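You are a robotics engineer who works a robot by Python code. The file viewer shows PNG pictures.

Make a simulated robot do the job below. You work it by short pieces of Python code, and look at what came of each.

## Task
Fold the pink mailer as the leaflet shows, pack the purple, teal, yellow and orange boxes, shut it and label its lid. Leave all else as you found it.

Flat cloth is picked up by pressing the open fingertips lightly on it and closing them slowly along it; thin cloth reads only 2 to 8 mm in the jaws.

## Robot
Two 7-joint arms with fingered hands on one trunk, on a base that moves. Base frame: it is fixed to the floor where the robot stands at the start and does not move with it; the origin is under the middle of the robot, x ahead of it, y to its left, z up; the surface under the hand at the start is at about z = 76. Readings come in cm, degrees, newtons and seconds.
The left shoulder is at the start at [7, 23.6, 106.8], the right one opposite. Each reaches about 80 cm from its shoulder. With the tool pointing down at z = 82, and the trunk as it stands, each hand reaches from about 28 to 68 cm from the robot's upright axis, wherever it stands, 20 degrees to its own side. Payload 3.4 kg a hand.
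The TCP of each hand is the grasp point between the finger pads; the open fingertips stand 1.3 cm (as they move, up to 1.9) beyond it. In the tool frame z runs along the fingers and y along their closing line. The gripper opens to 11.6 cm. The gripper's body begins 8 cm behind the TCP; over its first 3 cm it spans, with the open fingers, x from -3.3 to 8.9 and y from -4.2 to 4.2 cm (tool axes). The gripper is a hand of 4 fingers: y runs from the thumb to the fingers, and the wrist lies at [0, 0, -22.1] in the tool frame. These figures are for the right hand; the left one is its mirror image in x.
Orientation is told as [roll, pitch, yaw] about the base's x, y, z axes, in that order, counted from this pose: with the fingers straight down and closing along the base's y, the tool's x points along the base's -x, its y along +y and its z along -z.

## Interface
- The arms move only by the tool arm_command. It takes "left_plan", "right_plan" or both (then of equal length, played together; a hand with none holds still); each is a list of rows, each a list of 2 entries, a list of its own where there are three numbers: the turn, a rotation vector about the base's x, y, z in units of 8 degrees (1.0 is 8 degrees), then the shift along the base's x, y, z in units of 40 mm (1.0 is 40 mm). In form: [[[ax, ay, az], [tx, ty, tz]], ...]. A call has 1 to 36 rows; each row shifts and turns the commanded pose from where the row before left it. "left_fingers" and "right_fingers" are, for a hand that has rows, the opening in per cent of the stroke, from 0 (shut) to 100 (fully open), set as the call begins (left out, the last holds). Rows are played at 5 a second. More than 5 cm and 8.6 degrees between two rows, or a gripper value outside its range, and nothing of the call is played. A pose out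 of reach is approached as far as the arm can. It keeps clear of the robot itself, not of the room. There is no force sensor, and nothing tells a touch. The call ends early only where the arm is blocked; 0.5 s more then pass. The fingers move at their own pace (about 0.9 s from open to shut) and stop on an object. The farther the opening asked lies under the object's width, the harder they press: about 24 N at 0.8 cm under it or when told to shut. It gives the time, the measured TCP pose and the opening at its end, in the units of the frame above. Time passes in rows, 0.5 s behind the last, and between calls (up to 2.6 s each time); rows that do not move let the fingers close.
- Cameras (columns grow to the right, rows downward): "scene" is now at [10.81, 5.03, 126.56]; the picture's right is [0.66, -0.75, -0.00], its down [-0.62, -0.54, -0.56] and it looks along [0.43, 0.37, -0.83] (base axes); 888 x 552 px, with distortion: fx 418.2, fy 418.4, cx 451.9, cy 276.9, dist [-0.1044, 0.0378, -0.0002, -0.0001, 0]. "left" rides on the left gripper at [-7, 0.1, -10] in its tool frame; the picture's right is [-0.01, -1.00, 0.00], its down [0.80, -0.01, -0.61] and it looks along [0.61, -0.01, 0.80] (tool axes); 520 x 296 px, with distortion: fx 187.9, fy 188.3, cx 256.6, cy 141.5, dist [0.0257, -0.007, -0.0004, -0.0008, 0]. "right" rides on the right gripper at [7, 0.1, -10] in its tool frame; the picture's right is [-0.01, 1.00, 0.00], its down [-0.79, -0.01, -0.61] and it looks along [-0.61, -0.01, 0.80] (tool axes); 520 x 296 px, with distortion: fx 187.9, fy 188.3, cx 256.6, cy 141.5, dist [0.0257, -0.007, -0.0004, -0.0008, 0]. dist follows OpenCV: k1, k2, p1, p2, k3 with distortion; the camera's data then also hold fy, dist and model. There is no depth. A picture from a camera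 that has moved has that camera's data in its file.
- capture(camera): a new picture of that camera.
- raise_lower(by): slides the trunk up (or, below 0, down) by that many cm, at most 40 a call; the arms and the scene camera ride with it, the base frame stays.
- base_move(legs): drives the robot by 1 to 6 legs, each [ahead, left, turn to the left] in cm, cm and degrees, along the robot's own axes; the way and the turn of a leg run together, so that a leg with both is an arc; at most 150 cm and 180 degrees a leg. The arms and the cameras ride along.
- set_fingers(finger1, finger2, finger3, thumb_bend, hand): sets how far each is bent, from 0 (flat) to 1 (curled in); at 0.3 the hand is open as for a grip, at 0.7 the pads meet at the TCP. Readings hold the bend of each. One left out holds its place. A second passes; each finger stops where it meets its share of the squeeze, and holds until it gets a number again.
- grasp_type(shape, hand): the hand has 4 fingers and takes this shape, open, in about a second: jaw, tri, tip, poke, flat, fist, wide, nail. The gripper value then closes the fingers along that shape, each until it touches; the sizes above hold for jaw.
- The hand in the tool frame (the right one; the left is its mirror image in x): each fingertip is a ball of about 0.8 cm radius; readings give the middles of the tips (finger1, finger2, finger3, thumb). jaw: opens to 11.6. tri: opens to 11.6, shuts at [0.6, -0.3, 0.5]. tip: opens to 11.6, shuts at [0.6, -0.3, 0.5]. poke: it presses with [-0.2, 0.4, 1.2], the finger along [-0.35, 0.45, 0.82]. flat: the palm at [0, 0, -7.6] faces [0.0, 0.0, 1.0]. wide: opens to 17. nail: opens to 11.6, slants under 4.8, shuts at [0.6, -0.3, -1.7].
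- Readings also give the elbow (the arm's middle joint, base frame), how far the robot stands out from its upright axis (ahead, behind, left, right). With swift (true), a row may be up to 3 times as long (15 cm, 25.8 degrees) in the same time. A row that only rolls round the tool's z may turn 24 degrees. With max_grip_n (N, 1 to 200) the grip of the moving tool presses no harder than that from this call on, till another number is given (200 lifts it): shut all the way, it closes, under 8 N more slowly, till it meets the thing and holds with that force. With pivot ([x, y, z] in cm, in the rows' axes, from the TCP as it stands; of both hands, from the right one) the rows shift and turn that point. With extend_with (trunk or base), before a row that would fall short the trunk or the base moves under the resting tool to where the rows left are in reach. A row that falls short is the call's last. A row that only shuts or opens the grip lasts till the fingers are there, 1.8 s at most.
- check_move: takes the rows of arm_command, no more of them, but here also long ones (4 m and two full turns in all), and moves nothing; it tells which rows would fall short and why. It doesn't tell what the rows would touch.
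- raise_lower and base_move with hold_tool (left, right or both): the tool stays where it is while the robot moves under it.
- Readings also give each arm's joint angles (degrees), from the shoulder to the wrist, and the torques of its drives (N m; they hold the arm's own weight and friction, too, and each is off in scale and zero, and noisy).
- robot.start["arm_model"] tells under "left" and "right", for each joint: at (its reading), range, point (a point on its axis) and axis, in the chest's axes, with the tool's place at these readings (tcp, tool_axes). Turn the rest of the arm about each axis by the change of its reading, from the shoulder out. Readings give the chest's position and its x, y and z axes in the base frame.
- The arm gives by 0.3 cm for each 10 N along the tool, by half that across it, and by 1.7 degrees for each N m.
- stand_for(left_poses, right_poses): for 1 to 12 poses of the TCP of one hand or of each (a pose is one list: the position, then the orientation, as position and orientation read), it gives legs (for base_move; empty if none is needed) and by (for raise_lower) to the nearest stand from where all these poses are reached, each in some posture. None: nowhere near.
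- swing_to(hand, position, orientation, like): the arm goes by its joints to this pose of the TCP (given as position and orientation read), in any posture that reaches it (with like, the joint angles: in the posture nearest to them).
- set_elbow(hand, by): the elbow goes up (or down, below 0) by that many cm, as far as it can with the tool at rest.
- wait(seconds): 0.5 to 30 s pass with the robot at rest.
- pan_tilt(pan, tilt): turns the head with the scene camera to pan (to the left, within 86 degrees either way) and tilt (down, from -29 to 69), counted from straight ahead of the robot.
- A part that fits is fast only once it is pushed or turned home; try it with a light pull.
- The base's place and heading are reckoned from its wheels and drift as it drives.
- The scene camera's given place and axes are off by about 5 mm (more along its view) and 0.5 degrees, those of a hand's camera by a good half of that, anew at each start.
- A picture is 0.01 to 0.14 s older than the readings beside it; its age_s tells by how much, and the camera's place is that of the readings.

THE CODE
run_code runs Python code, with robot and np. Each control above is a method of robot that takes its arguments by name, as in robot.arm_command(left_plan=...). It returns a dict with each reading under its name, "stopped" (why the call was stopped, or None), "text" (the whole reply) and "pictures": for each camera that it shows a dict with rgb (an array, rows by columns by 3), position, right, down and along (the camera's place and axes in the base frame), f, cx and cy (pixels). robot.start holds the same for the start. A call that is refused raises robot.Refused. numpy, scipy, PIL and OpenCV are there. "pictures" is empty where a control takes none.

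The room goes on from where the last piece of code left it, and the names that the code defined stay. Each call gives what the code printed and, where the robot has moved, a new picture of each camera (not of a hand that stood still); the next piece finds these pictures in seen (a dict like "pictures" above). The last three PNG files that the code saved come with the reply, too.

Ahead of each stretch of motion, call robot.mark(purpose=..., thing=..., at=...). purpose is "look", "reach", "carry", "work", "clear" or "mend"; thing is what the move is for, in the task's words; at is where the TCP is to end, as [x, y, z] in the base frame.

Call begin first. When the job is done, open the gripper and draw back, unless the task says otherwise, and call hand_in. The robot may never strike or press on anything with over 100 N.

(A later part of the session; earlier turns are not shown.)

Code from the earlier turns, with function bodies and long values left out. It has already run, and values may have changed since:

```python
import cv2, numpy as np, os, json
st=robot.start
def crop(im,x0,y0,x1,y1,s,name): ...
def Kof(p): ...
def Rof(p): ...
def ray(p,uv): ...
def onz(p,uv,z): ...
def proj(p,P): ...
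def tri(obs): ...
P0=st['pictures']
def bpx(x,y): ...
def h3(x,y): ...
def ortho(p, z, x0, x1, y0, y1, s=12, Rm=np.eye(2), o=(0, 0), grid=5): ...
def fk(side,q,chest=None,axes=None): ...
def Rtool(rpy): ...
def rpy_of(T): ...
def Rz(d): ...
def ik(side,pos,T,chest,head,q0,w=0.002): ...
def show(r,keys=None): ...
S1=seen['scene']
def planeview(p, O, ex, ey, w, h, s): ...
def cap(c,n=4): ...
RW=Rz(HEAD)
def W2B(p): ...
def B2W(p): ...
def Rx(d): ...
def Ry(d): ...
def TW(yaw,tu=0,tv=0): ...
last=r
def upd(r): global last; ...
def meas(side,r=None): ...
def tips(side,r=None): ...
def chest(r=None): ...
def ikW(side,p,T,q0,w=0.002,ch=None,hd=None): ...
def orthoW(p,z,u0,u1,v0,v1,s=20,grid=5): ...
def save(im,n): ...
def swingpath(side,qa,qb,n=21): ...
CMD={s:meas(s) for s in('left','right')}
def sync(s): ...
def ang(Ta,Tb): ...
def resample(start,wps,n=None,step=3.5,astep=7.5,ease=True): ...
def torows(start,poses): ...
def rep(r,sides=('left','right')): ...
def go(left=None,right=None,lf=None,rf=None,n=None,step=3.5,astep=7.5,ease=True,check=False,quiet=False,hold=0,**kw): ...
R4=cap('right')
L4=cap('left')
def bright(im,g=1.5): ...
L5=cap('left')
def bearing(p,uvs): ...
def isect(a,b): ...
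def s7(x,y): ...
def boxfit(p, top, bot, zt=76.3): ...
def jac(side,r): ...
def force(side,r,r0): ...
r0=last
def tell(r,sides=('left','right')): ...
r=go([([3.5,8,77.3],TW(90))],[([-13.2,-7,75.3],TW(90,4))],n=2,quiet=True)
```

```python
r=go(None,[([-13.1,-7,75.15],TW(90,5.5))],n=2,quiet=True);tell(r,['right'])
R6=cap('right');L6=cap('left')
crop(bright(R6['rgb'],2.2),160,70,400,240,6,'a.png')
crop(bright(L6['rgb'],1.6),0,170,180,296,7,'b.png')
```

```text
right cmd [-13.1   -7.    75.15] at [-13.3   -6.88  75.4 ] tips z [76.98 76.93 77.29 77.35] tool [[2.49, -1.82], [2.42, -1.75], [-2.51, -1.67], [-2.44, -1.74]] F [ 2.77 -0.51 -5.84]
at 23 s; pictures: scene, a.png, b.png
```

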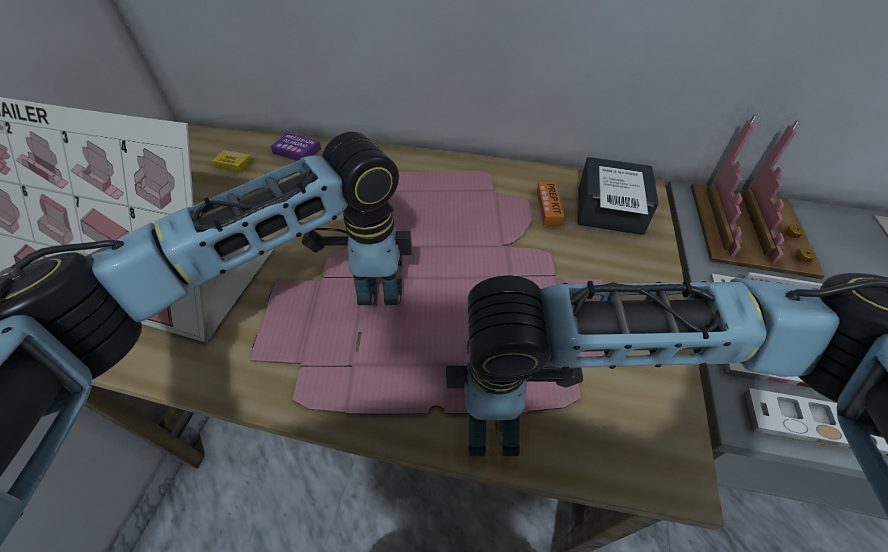

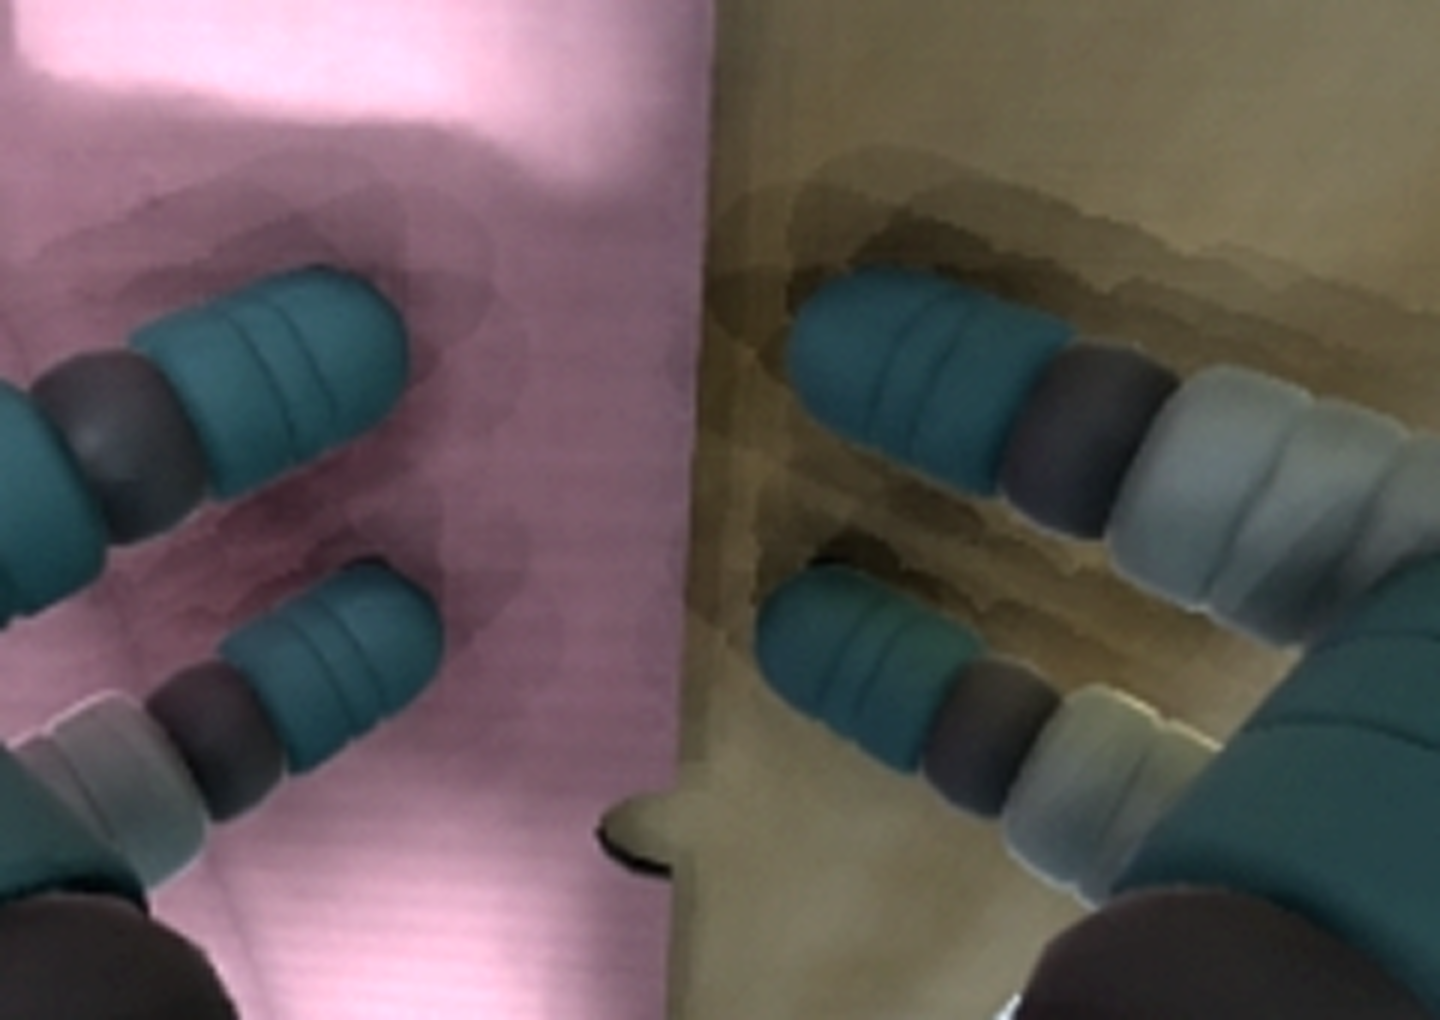

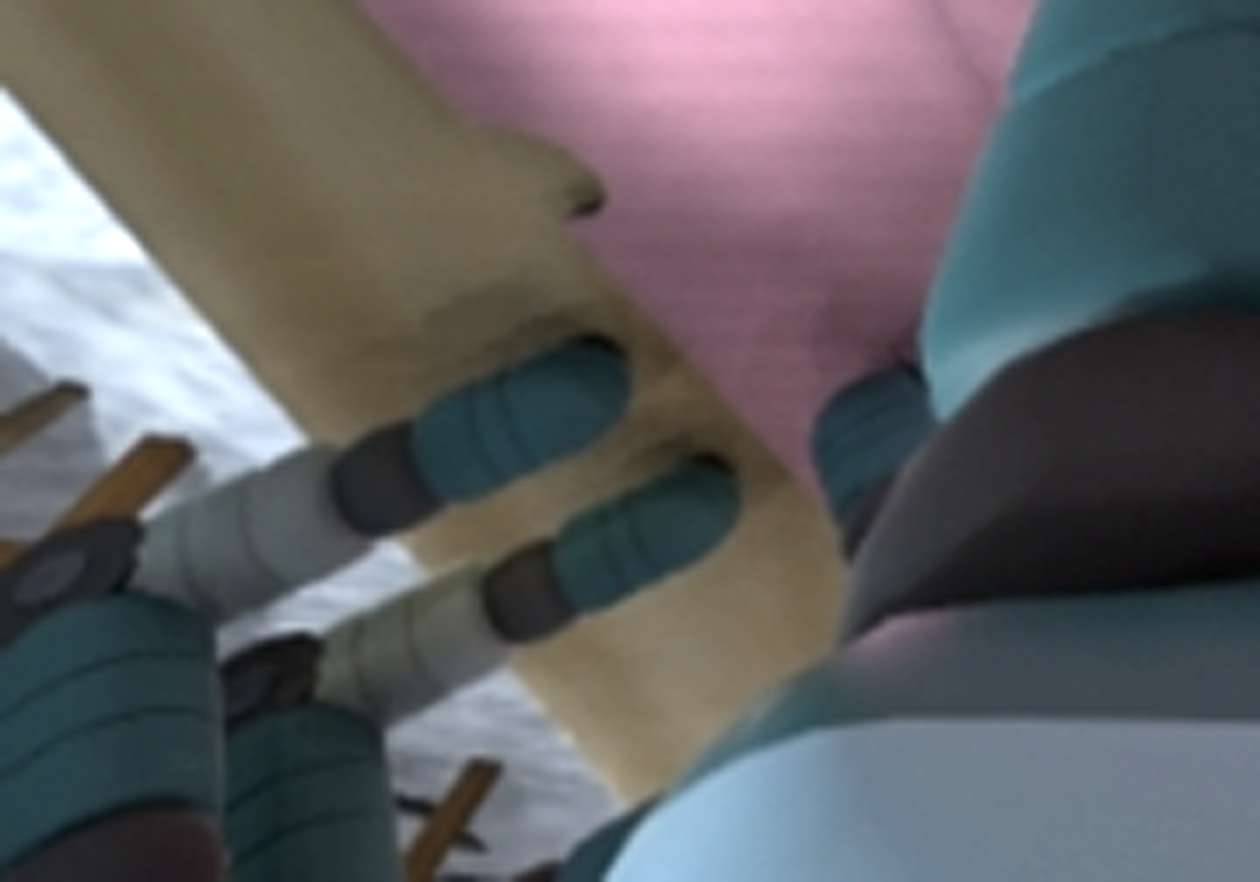

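```python
def tool_pt(p,side,uv,x,r=None):
    P,T=meas(side,r);o=(B2W(p['position'])-P)@T;d=(ray(p,uv)[0]@RW)@T;return o+d*(x-o[0])/d[0]
def c6(x,y,o=(160,70),s=6): return (o[0]+(x+0.5)/s-0.5,o[1]+(y+0.5)/s-0.5)
print('tip',tool_pt(R6,'right',c6(885,355),1.9),'joint',tool_pt(R6,'right',c6(1085,440),1.9),'knuckle',tool_pt(R6,'right',h3(1305,480),2.9))
print('far tip',tool_pt(R6,'right',c6(828,632),-1.9),'nail',tool_pt(R6,'right',c6(815,560),-1.9),'joint',tool_pt(R6,'right',c6(990,738),-1.9))
print('edge',B2W(onz(R6,c6(700,330),76.42)),B2W(onz(R6,c6(685,620),76.42)),tips('right')[:2])
robot.mark(purpose='work',thing='front wall of the pink mailer',at=W2B([-11.4,-7,75.2]).round(1).tolist())
r=go(None,[([-11.4,-7,75.2],TW(90,5.5))],n=5,quiet=True);tell(r)
R6=cap('right');L6=cap('left')
crop(bright(R6['rgb'],2.2),160,70,400,240,6,'a.png')
crop(bright(L6['rgb'],1.6),0,170,180,296,7,'b.png')
```

```text
tip [ 1.9   2.47 -2.1 ] joint [ 1.9   3.71 -3.27] knuckle [ 2.9   5.66 -5.47]
far tip [-1.9   2.54 -1.68] nail [-1.9   2.58 -0.58] joint [-1.9   3.86 -3.06]
edge [-14.44  -8.42  76.42] [-14.47  -4.57  76.42] [[-15.95  -8.83  76.98]
 [-15.87  -5.02  76.93]]
left cmd [ 3.5  8.  77.3] at [ 3.45  7.89 77.62] tips z [77.24 77.22 77.19 77.28] tool [[0.66, 0.39], [0.34, 0.39], [-0.53, 0.42], [-0.28, 0.35]] F [-0.46 -1.11 -3.97]
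right cmd [-11.4  -7.   75.2] at [-11.75  -6.91  75.56] tips z [77.   76.92 77.45 77.5 ] tool [[2.65, -1.68], [2.64, -1.59], [-2.51, -1.67], [-2.44, -1.74]] F [ 6.84  1.29 -8.47]
at 24 s; pictures: scene, right, a.png, b.png
```

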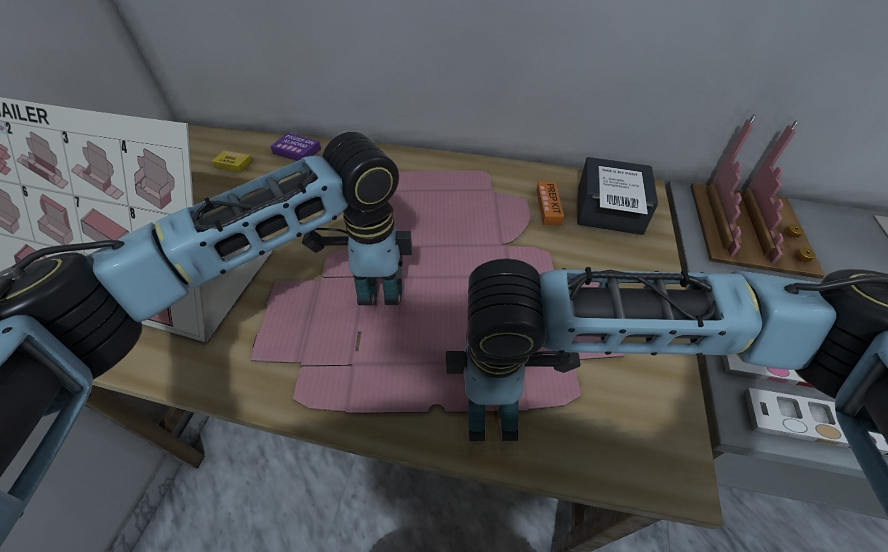

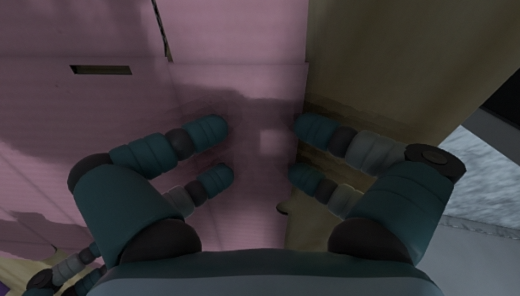

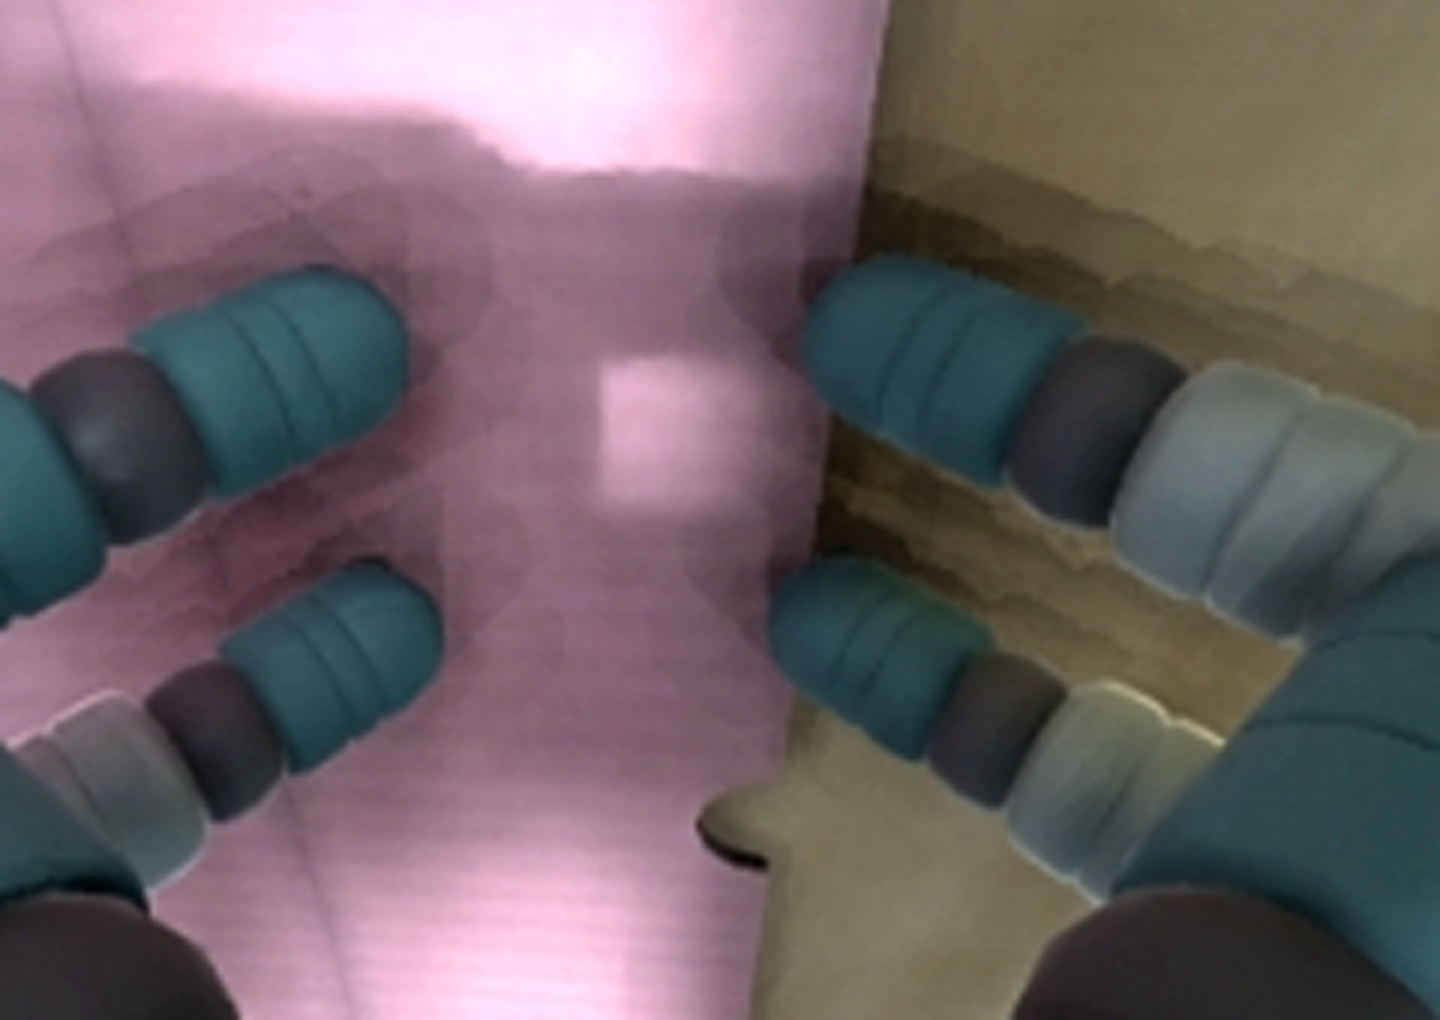

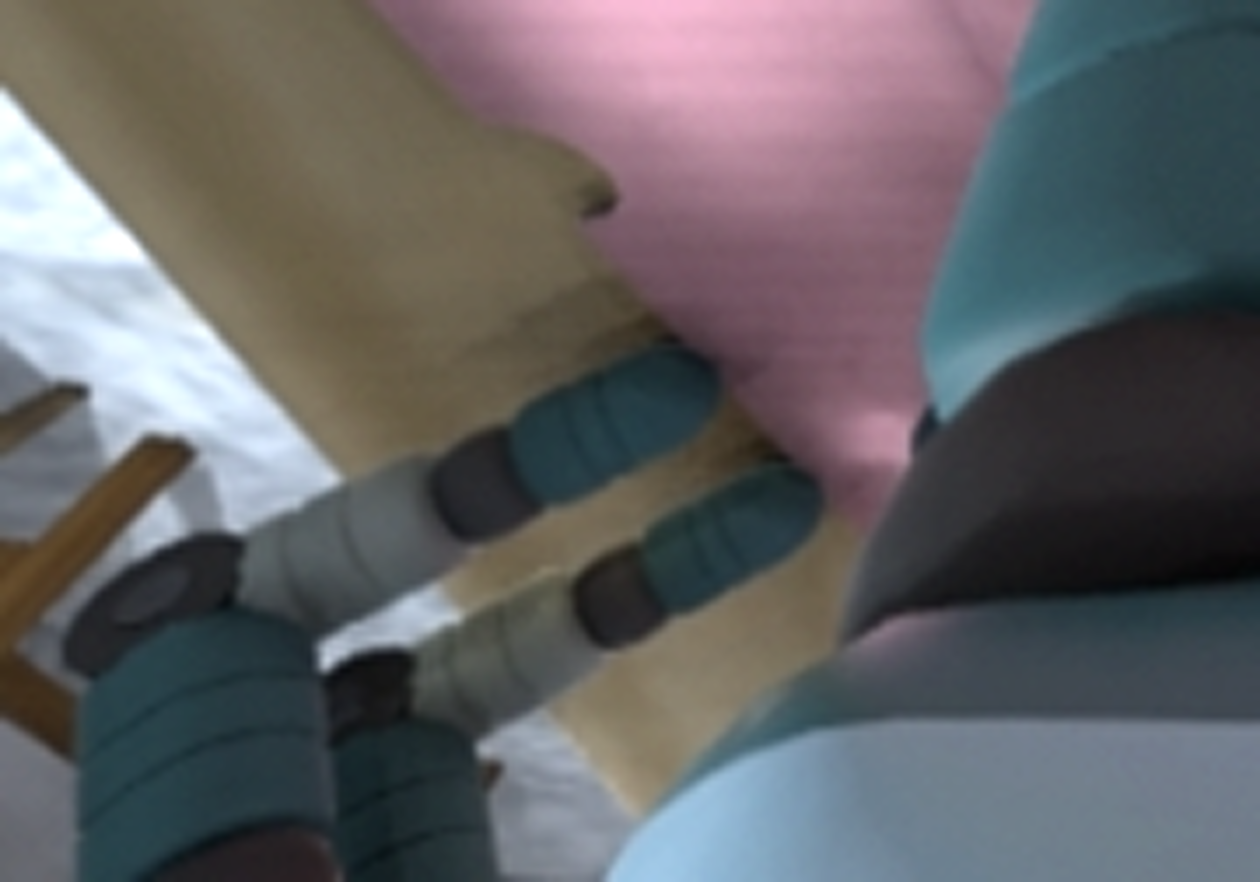

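```python
r=go(None,[([-11.35,-7,76.4],TW(90,5.5))],n=4,quiet=True);tell(r)
R6=cap('right');L6=cap('left')
crop(bright(R6['rgb'],2.2),160,70,400,240,6,'a.png')
crop(bright(L6['rgb'],1.6),0,170,180,296,7,'b.png')
```

```text
left cmd [ 3.5  8.  77.3] at [ 3.5   7.88 77.62] tips z [77.24 77.22 77.19 77.28] tool [[0.66, 0.39], [0.34, 0.39], [-0.53, 0.42], [-0.28, 0.35]] F [ 0.4  -0.6  -5.54]
right cmd [-11.35  -7.    76.4 ] at [-11.43  -6.98  76.6 ] tips z [77.92 78.09 78.5  78.56] tool [[2.49, -1.56], [2.4, -1.72], [-2.51, -1.67], [-2.44, -1.74]] F [-0.15 -0.54  1.57]
at 25 s; pictures: scene, right, a.png, b.png
```

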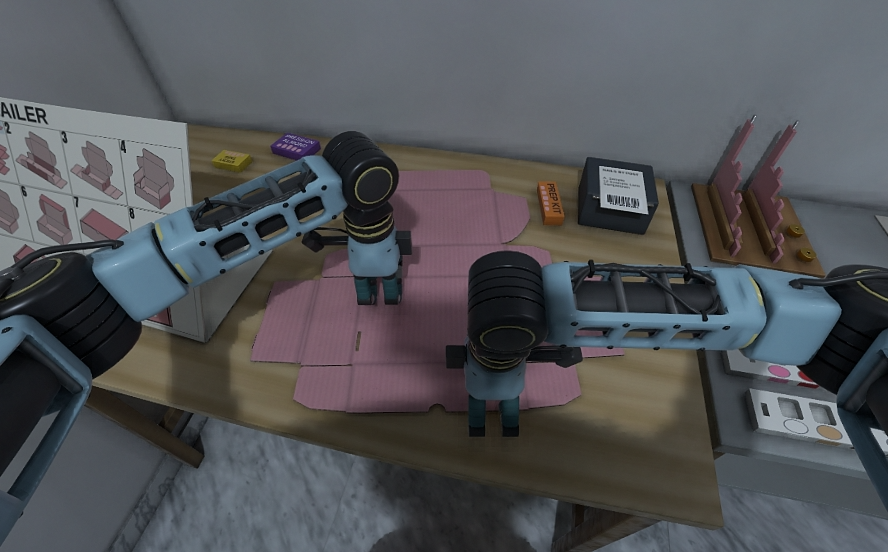

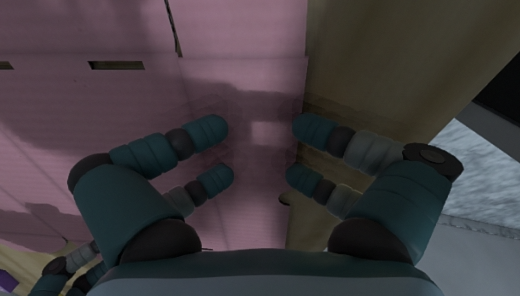

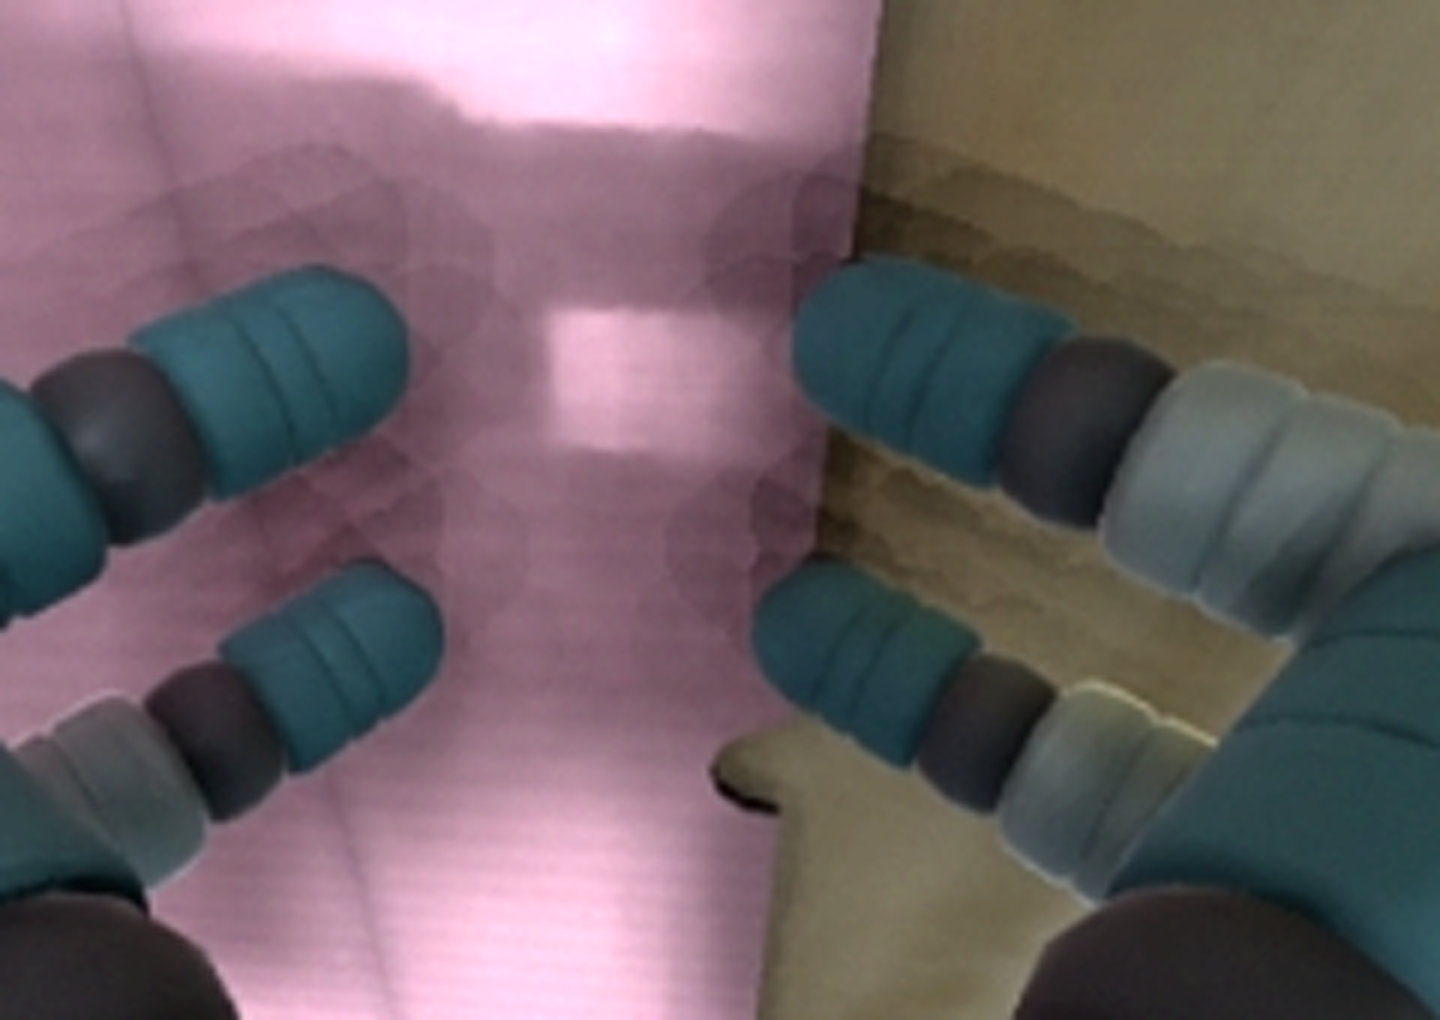

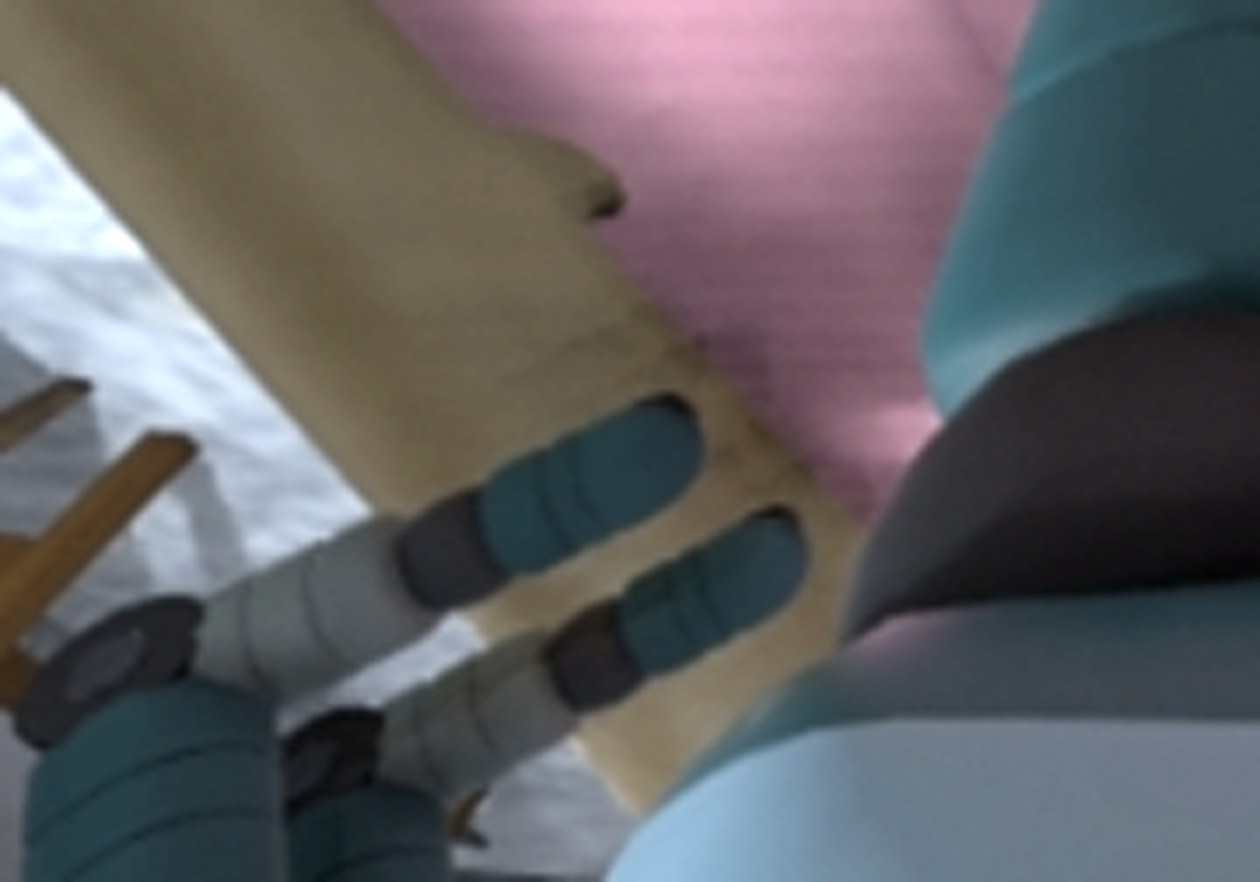

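```python
ZT=76.17;ZC=76.4
S7=cap('scene')
im=orthoW(S7,ZT,-35,0,-40,60,10,grid=0).astype(float)
wood=(im[...,0]-im[...,2])
E=[]
for v in np.arange(-28,40,2.):
    c=int((60-v)*10);col=wood[:,c-3:c+4].mean(1);uu=-np.arange(len(col))/10
    ue=-21.2+0.215*v;m=(abs(uu-ue)<2)
    g=np.gradient(col);i=np.argmin(np.where(m,g,9));E.append((v,uu[i],g[i]))
E=np.array(E);k=E[:,2]<-2
for it in range(3):
    co=np.polyfit(E[k,0],E[k,1],1);res=E[:,1]-np.polyval(co,E[:,0]);k=(abs(res)<0.25)&(E[:,2]<-2)
print(co,np.degrees(np.arctan(co[0])),k.sum(),res.round(1))
save(orthoW(S7,ZC,-32,52,-48,50,13),'a.png')
```

```text
[  0.22 -21.86] 12.453175655820584 28 [ 0.   0.  -0.8 -0.9  0.6  0.4  0.5  0.1  0.  -0.  -0.1 -0.  -0.1  0.  -0.   0.  -0.   0.  -0.  -0.   0.   0.1  0.  -0.   0.   0.  -0.   0.  -0.
  0.  -0.   0.5  0.  -0. ]
at 25 s; pictures: a.png
```

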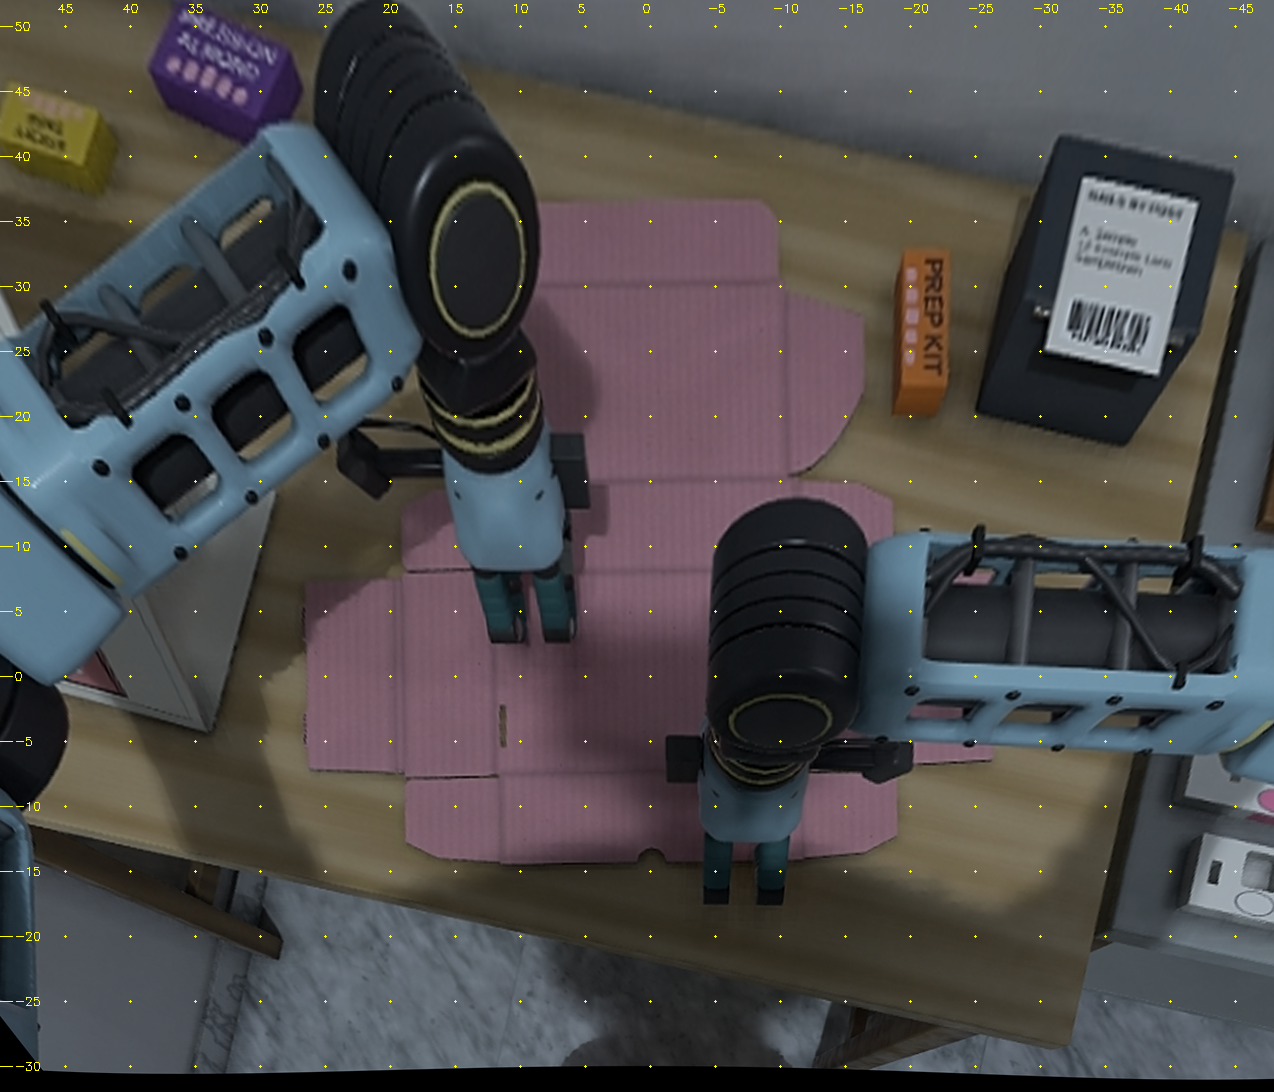

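```python
ims=[orthoW(p,0,-150,30,-100,100,3.5,grid=20) for p in (P0['left'],L4,L5,R4,P0['right'],S1)]
save(bright(np.vstack([np.hstack(ims[:2]),np.hstack(ims[2:4])]),1.4),'a.png')
save(bright(np.hstack(ims[4:]),1.4),'b.png')
```

```text
at 25 s; pictures: a.png, b.png
```

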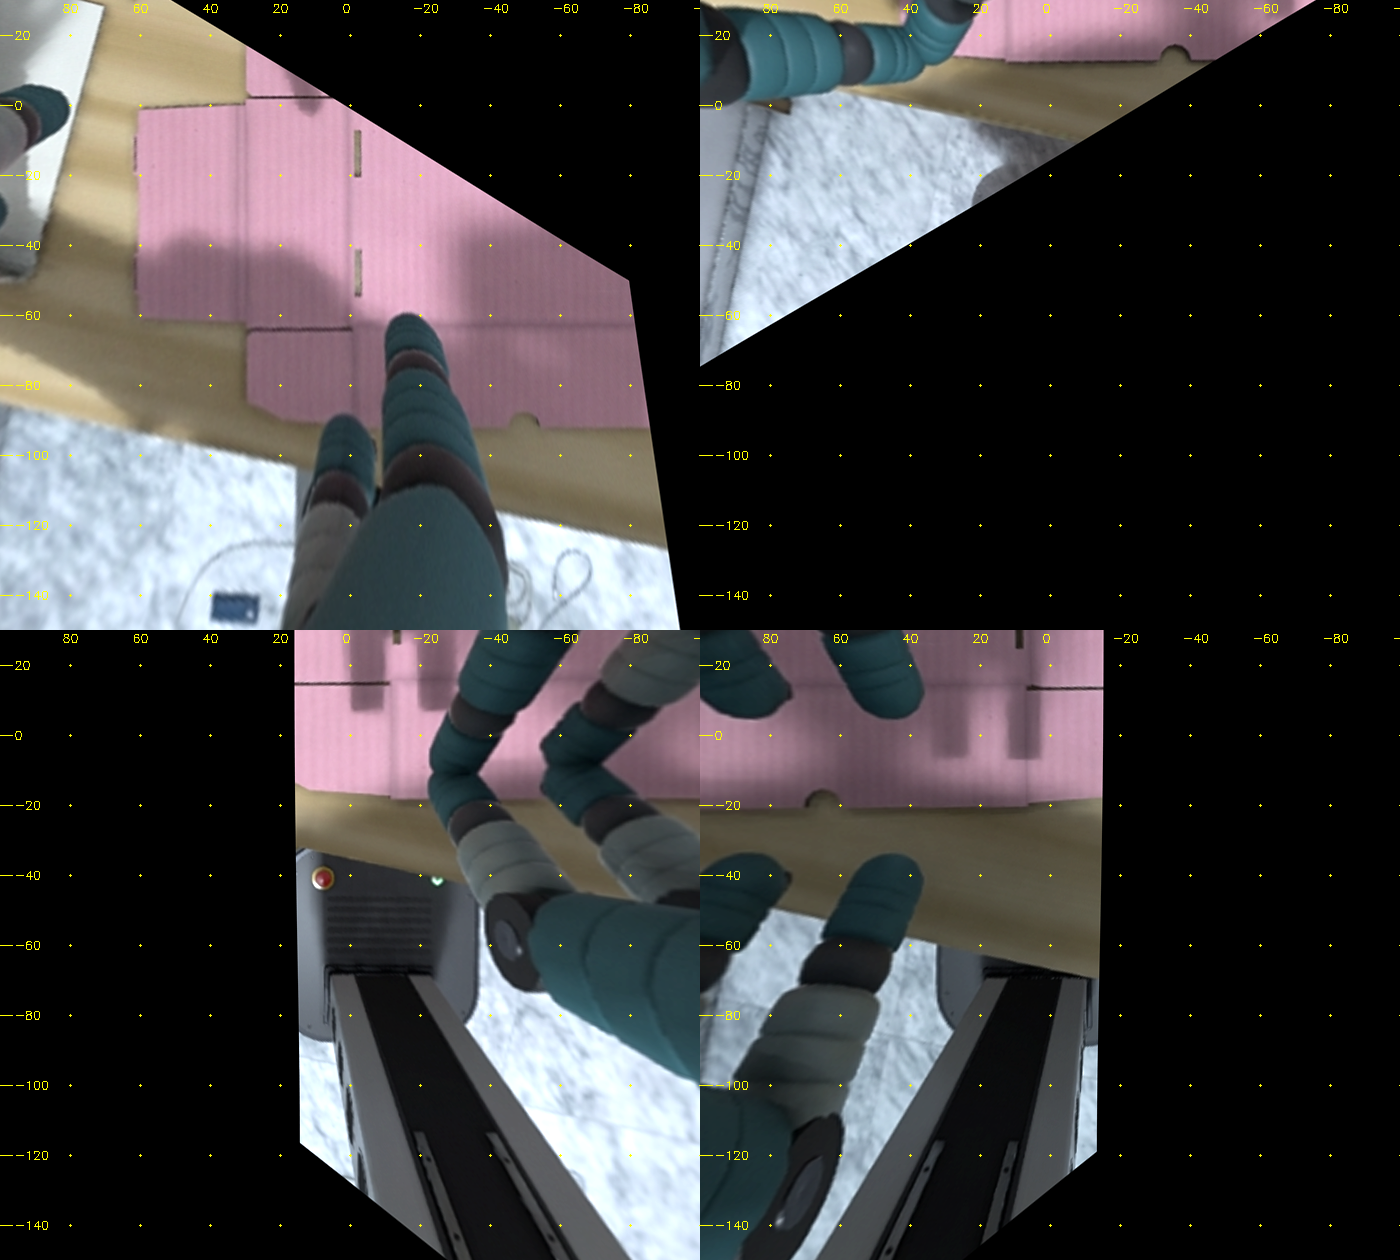

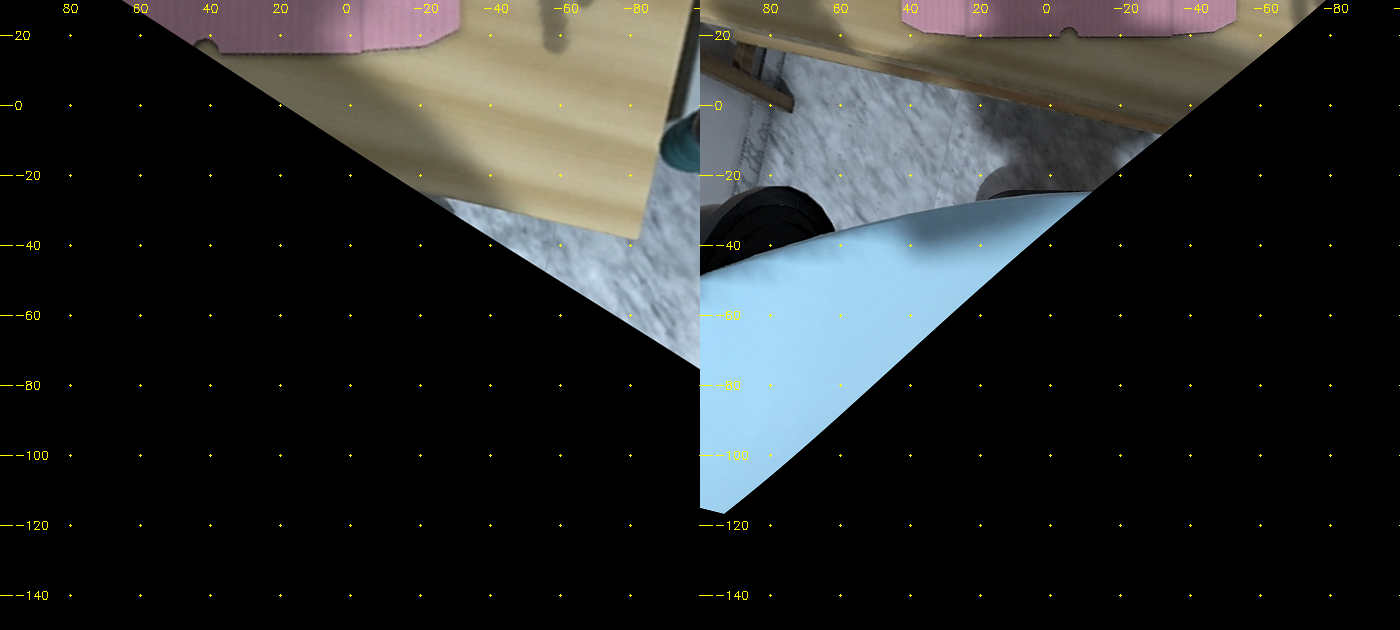

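```python
robot.mark(purpose='reach',thing='pink mailer',at=W2B([0.5,-7.5,75.25]).round(1).tolist())
r=go(None,[([-8,-7,77.0],TW(90,3)),([0,-7.5,76.6],TW(90,0)),([0.5,-7.5,75.25],TW(90,0))],step=2.5,quiet=True);tell(r)
robot.mark(purpose='carry',thing='pink mailer to the table edge',at=W2B([-5.5,-7,75.25]).round(1).tolist())
r=go([([-2.5,8.4,77.3],TW(90))],[([-5.5,-7.1,75.25],TW(90,0))],step=1.2,quiet=True);tell(r)
save(orthoW(cap('scene'),ZC,-32,52,-48,50,13),'a.png')
```

```text
left cmd [ 3.5  8.  77.3] at [ 3.49  7.9  77.62] tips z [77.24 77.22 77.19 77.28] tool [[0.66, 0.39], [0.34, 0.39], [-0.53, 0.42], [-0.28, 0.35]] F [-0.85 -0.46 -5.31]
right cmd [ 0.5  -7.5  75.25] at [ 0.41 -7.53 75.58] tips z [77.34 77.3  77.23 77.32] tool [[2.48, -1.74], [2.4, -1.72], [-2.51, -1.67], [-2.44, -1.74]] F [ 2.89  0.   -1.1 ]
left cmd [-2.5  8.4 77.3] at [-2.46  8.24 77.59] tips z [77.2  77.2  77.17 77.24] tool [[0.66, 0.39], [0.34, 0.39], [-0.53, 0.42], [-0.28, 0.35]] F [-2.64  0.5  -6.75]
right cmd [-5.5  -7.1  75.25] at [-5.54 -7.09 75.52] tips z [77.27 77.24 77.18 77.26] tool [[2.48, -1.74], [2.4, -1.72], [-2.51, -1.67], [-2.44, -1.74]] F [-0.23 -0.14  0.33]
at 29 s; pictures: scene, right, left, a.png
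```

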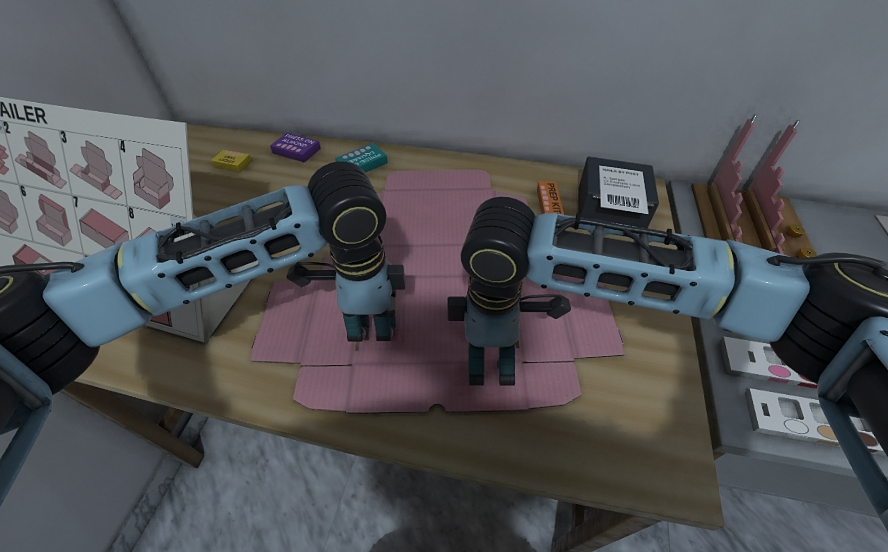

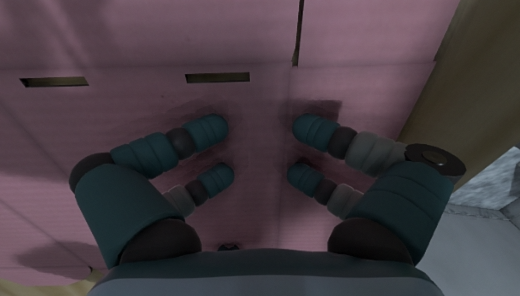

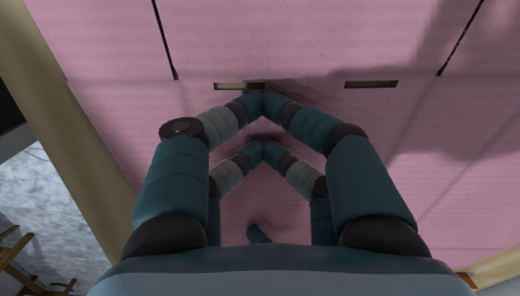

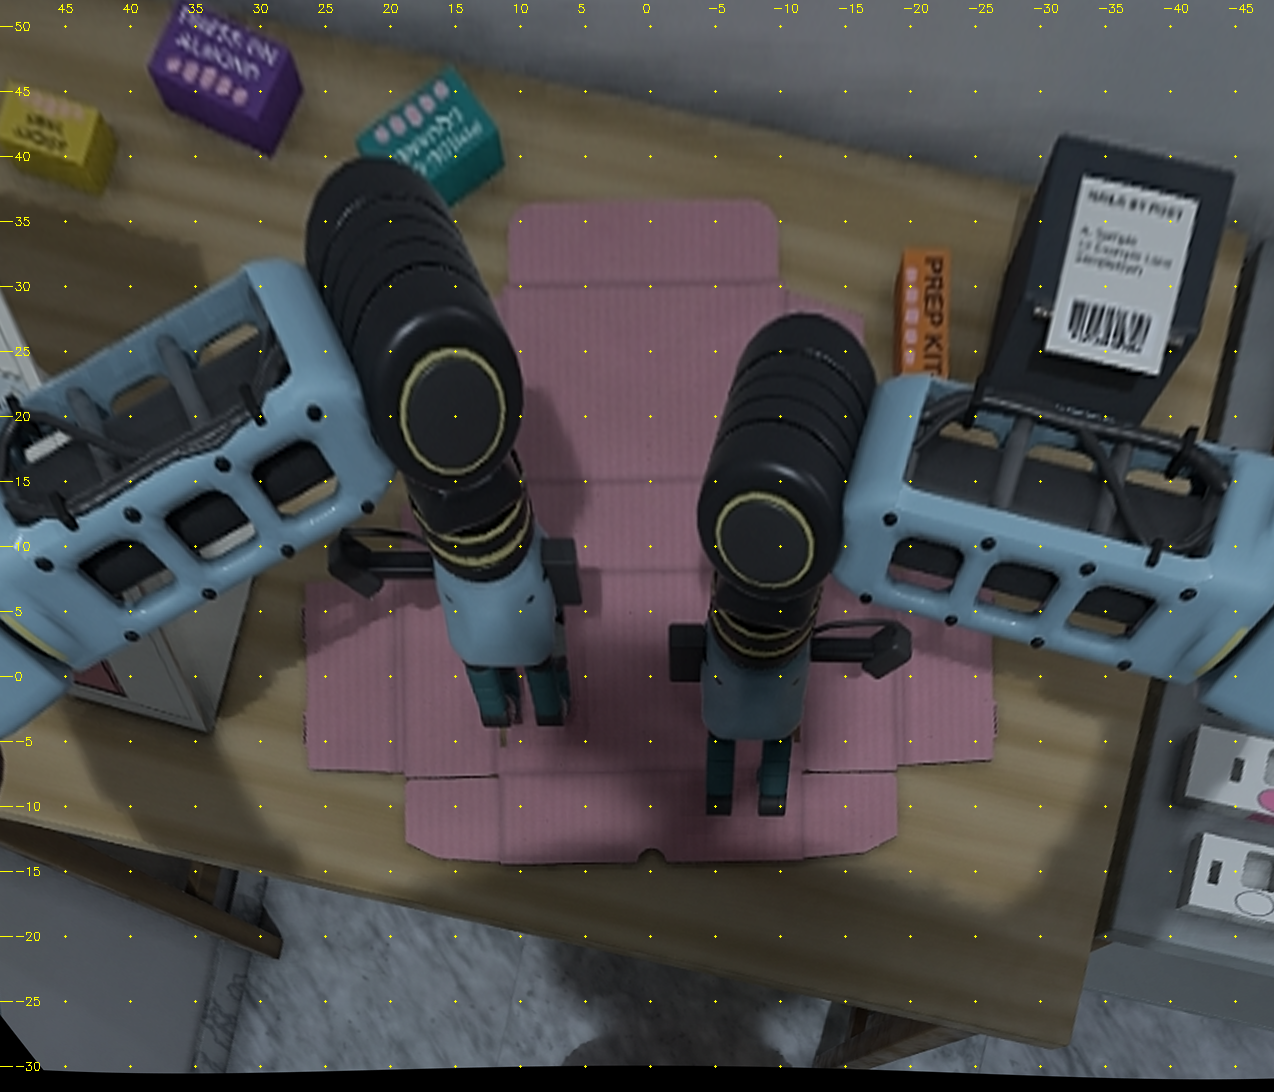

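```python
print('open knuckle',tool_pt(P0['right'],'right',h3(1197,432),2.9,st),'tip',tool_pt(P0['right'],'right',h3(1105,335),1.9,st))
robot.mark(purpose='mend',thing='pink mailer: new hold with the pads',at=W2B([2.5,-7.5,77.3]).round(1).tolist())
r=go([([-2.5,8.4,79],TW(90)),([2.5,8,79],TW(90)),([2.5,8,78.2],TW(90))],[([-5.5,-7.1,79],TW(90)),([2.5,-7.5,79],TW(90)),([2.5,-7.5,78.2],TW(90))],n=7,ease=False,quiet=True)
r=go([],[],lf=100,rf=100,n=1,quiet=True);r0=r;tell(r)
r=go([([2.5,8,77.3],TW(90))],[([2.5,-7.5,77.3],TW(90))],n=3,quiet=True);tell(r)
```

```text
open knuckle [ 2.9   4.77 -4.94] tip [ 1.9   6.   -0.85]
left cmd [ 2.5  8.  78.2] at [ 2.48  7.97 78.27] tips z [77.86 77.85 77.75 77.71] tool [[6.64, 0.42], [6.62, 0.43], [-6.49, 0.51], [-6.67, 0.55]] F [0. 0. 0.]
right cmd [ 2.5 -7.5 78.2] at [ 2.34 -7.46 78.25] tips z [77.79 77.78 77.71 77.84] tool [[6.55, 0.5], [6.55, 0.5], [-6.65, 0.5], [-6.6, 0.38]] F [0. 0. 0.]
left cmd [ 2.5  8.  77.3] at [ 2.56  7.92 77.49] tips z [77.07 77.06 77.01 76.94] tool [[6.64, 0.42], [6.62, 0.43], [-6.56, 0.48], [-6.67, 0.55]] F [ 0.15 -0.72 -5.02]
right cmd [ 2.5 -7.5 77.3] at [ 2.53 -7.49 77.5 ] tips z [77.03 77.02 76.97 77.1 ] tool [[6.55, 0.5], [6.55, 0.5], [-6.65, 0.5], [-6.6, 0.38]] F [-0.24 -0.36 -2.52]
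at 33 s; pictures: scene, right, left
```

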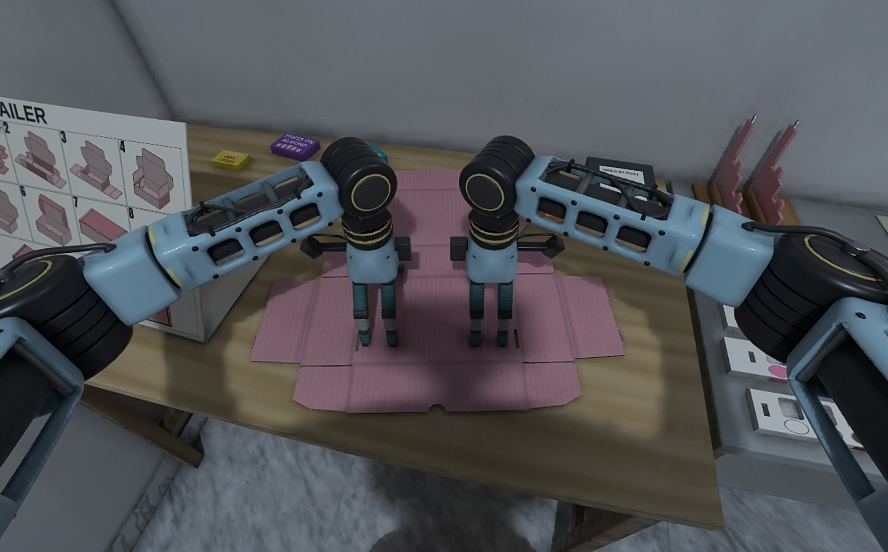

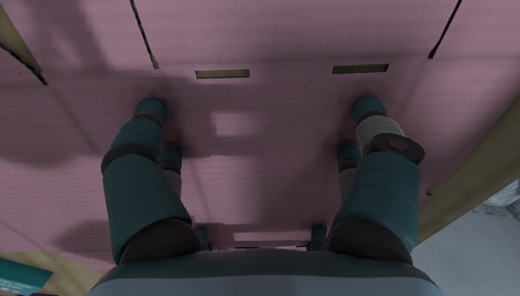

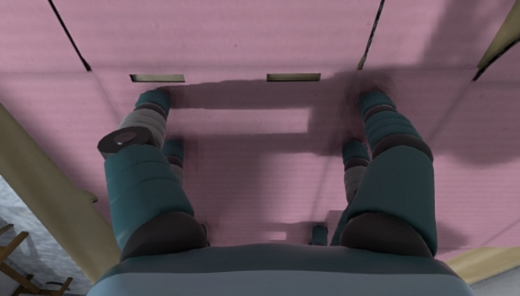

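```python
robot.mark(purpose='carry',thing='pink mailer to the table edge',at=W2B([-3.5,-7.1,77.25]).round(1).tolist())
r=go([([-3.5,8.4,77.27],TW(90))],[([-3.5,-7.1,77.22],TW(90))],step=1.2,quiet=True);tell(r)
save(orthoW(cap('scene'),76.3,-32,52,-48,50,13),'a.png')
```

```text
left cmd [-3.5   8.4  77.27] at [-3.43  8.47 77.46] tips z [77.05 77.04 77.11 76.93] tool [[6.64, 0.42], [6.62, 0.43], [-6.69, 0.34], [-6.69, 0.52]] F [-2.68  0.09 -9.61]
right cmd [-3.5  -7.1  77.22] at [-3.6  -7.24 77.45] tips z [76.97 77.09 77.1  76.87] tool [[6.55, 0.5], [6.68, 0.38], [-6.64, 0.33], [-6.64, 0.56]] F [-3.49  0.38 -8.12]
at 35 s; pictures: scene, right, left, a.png
```

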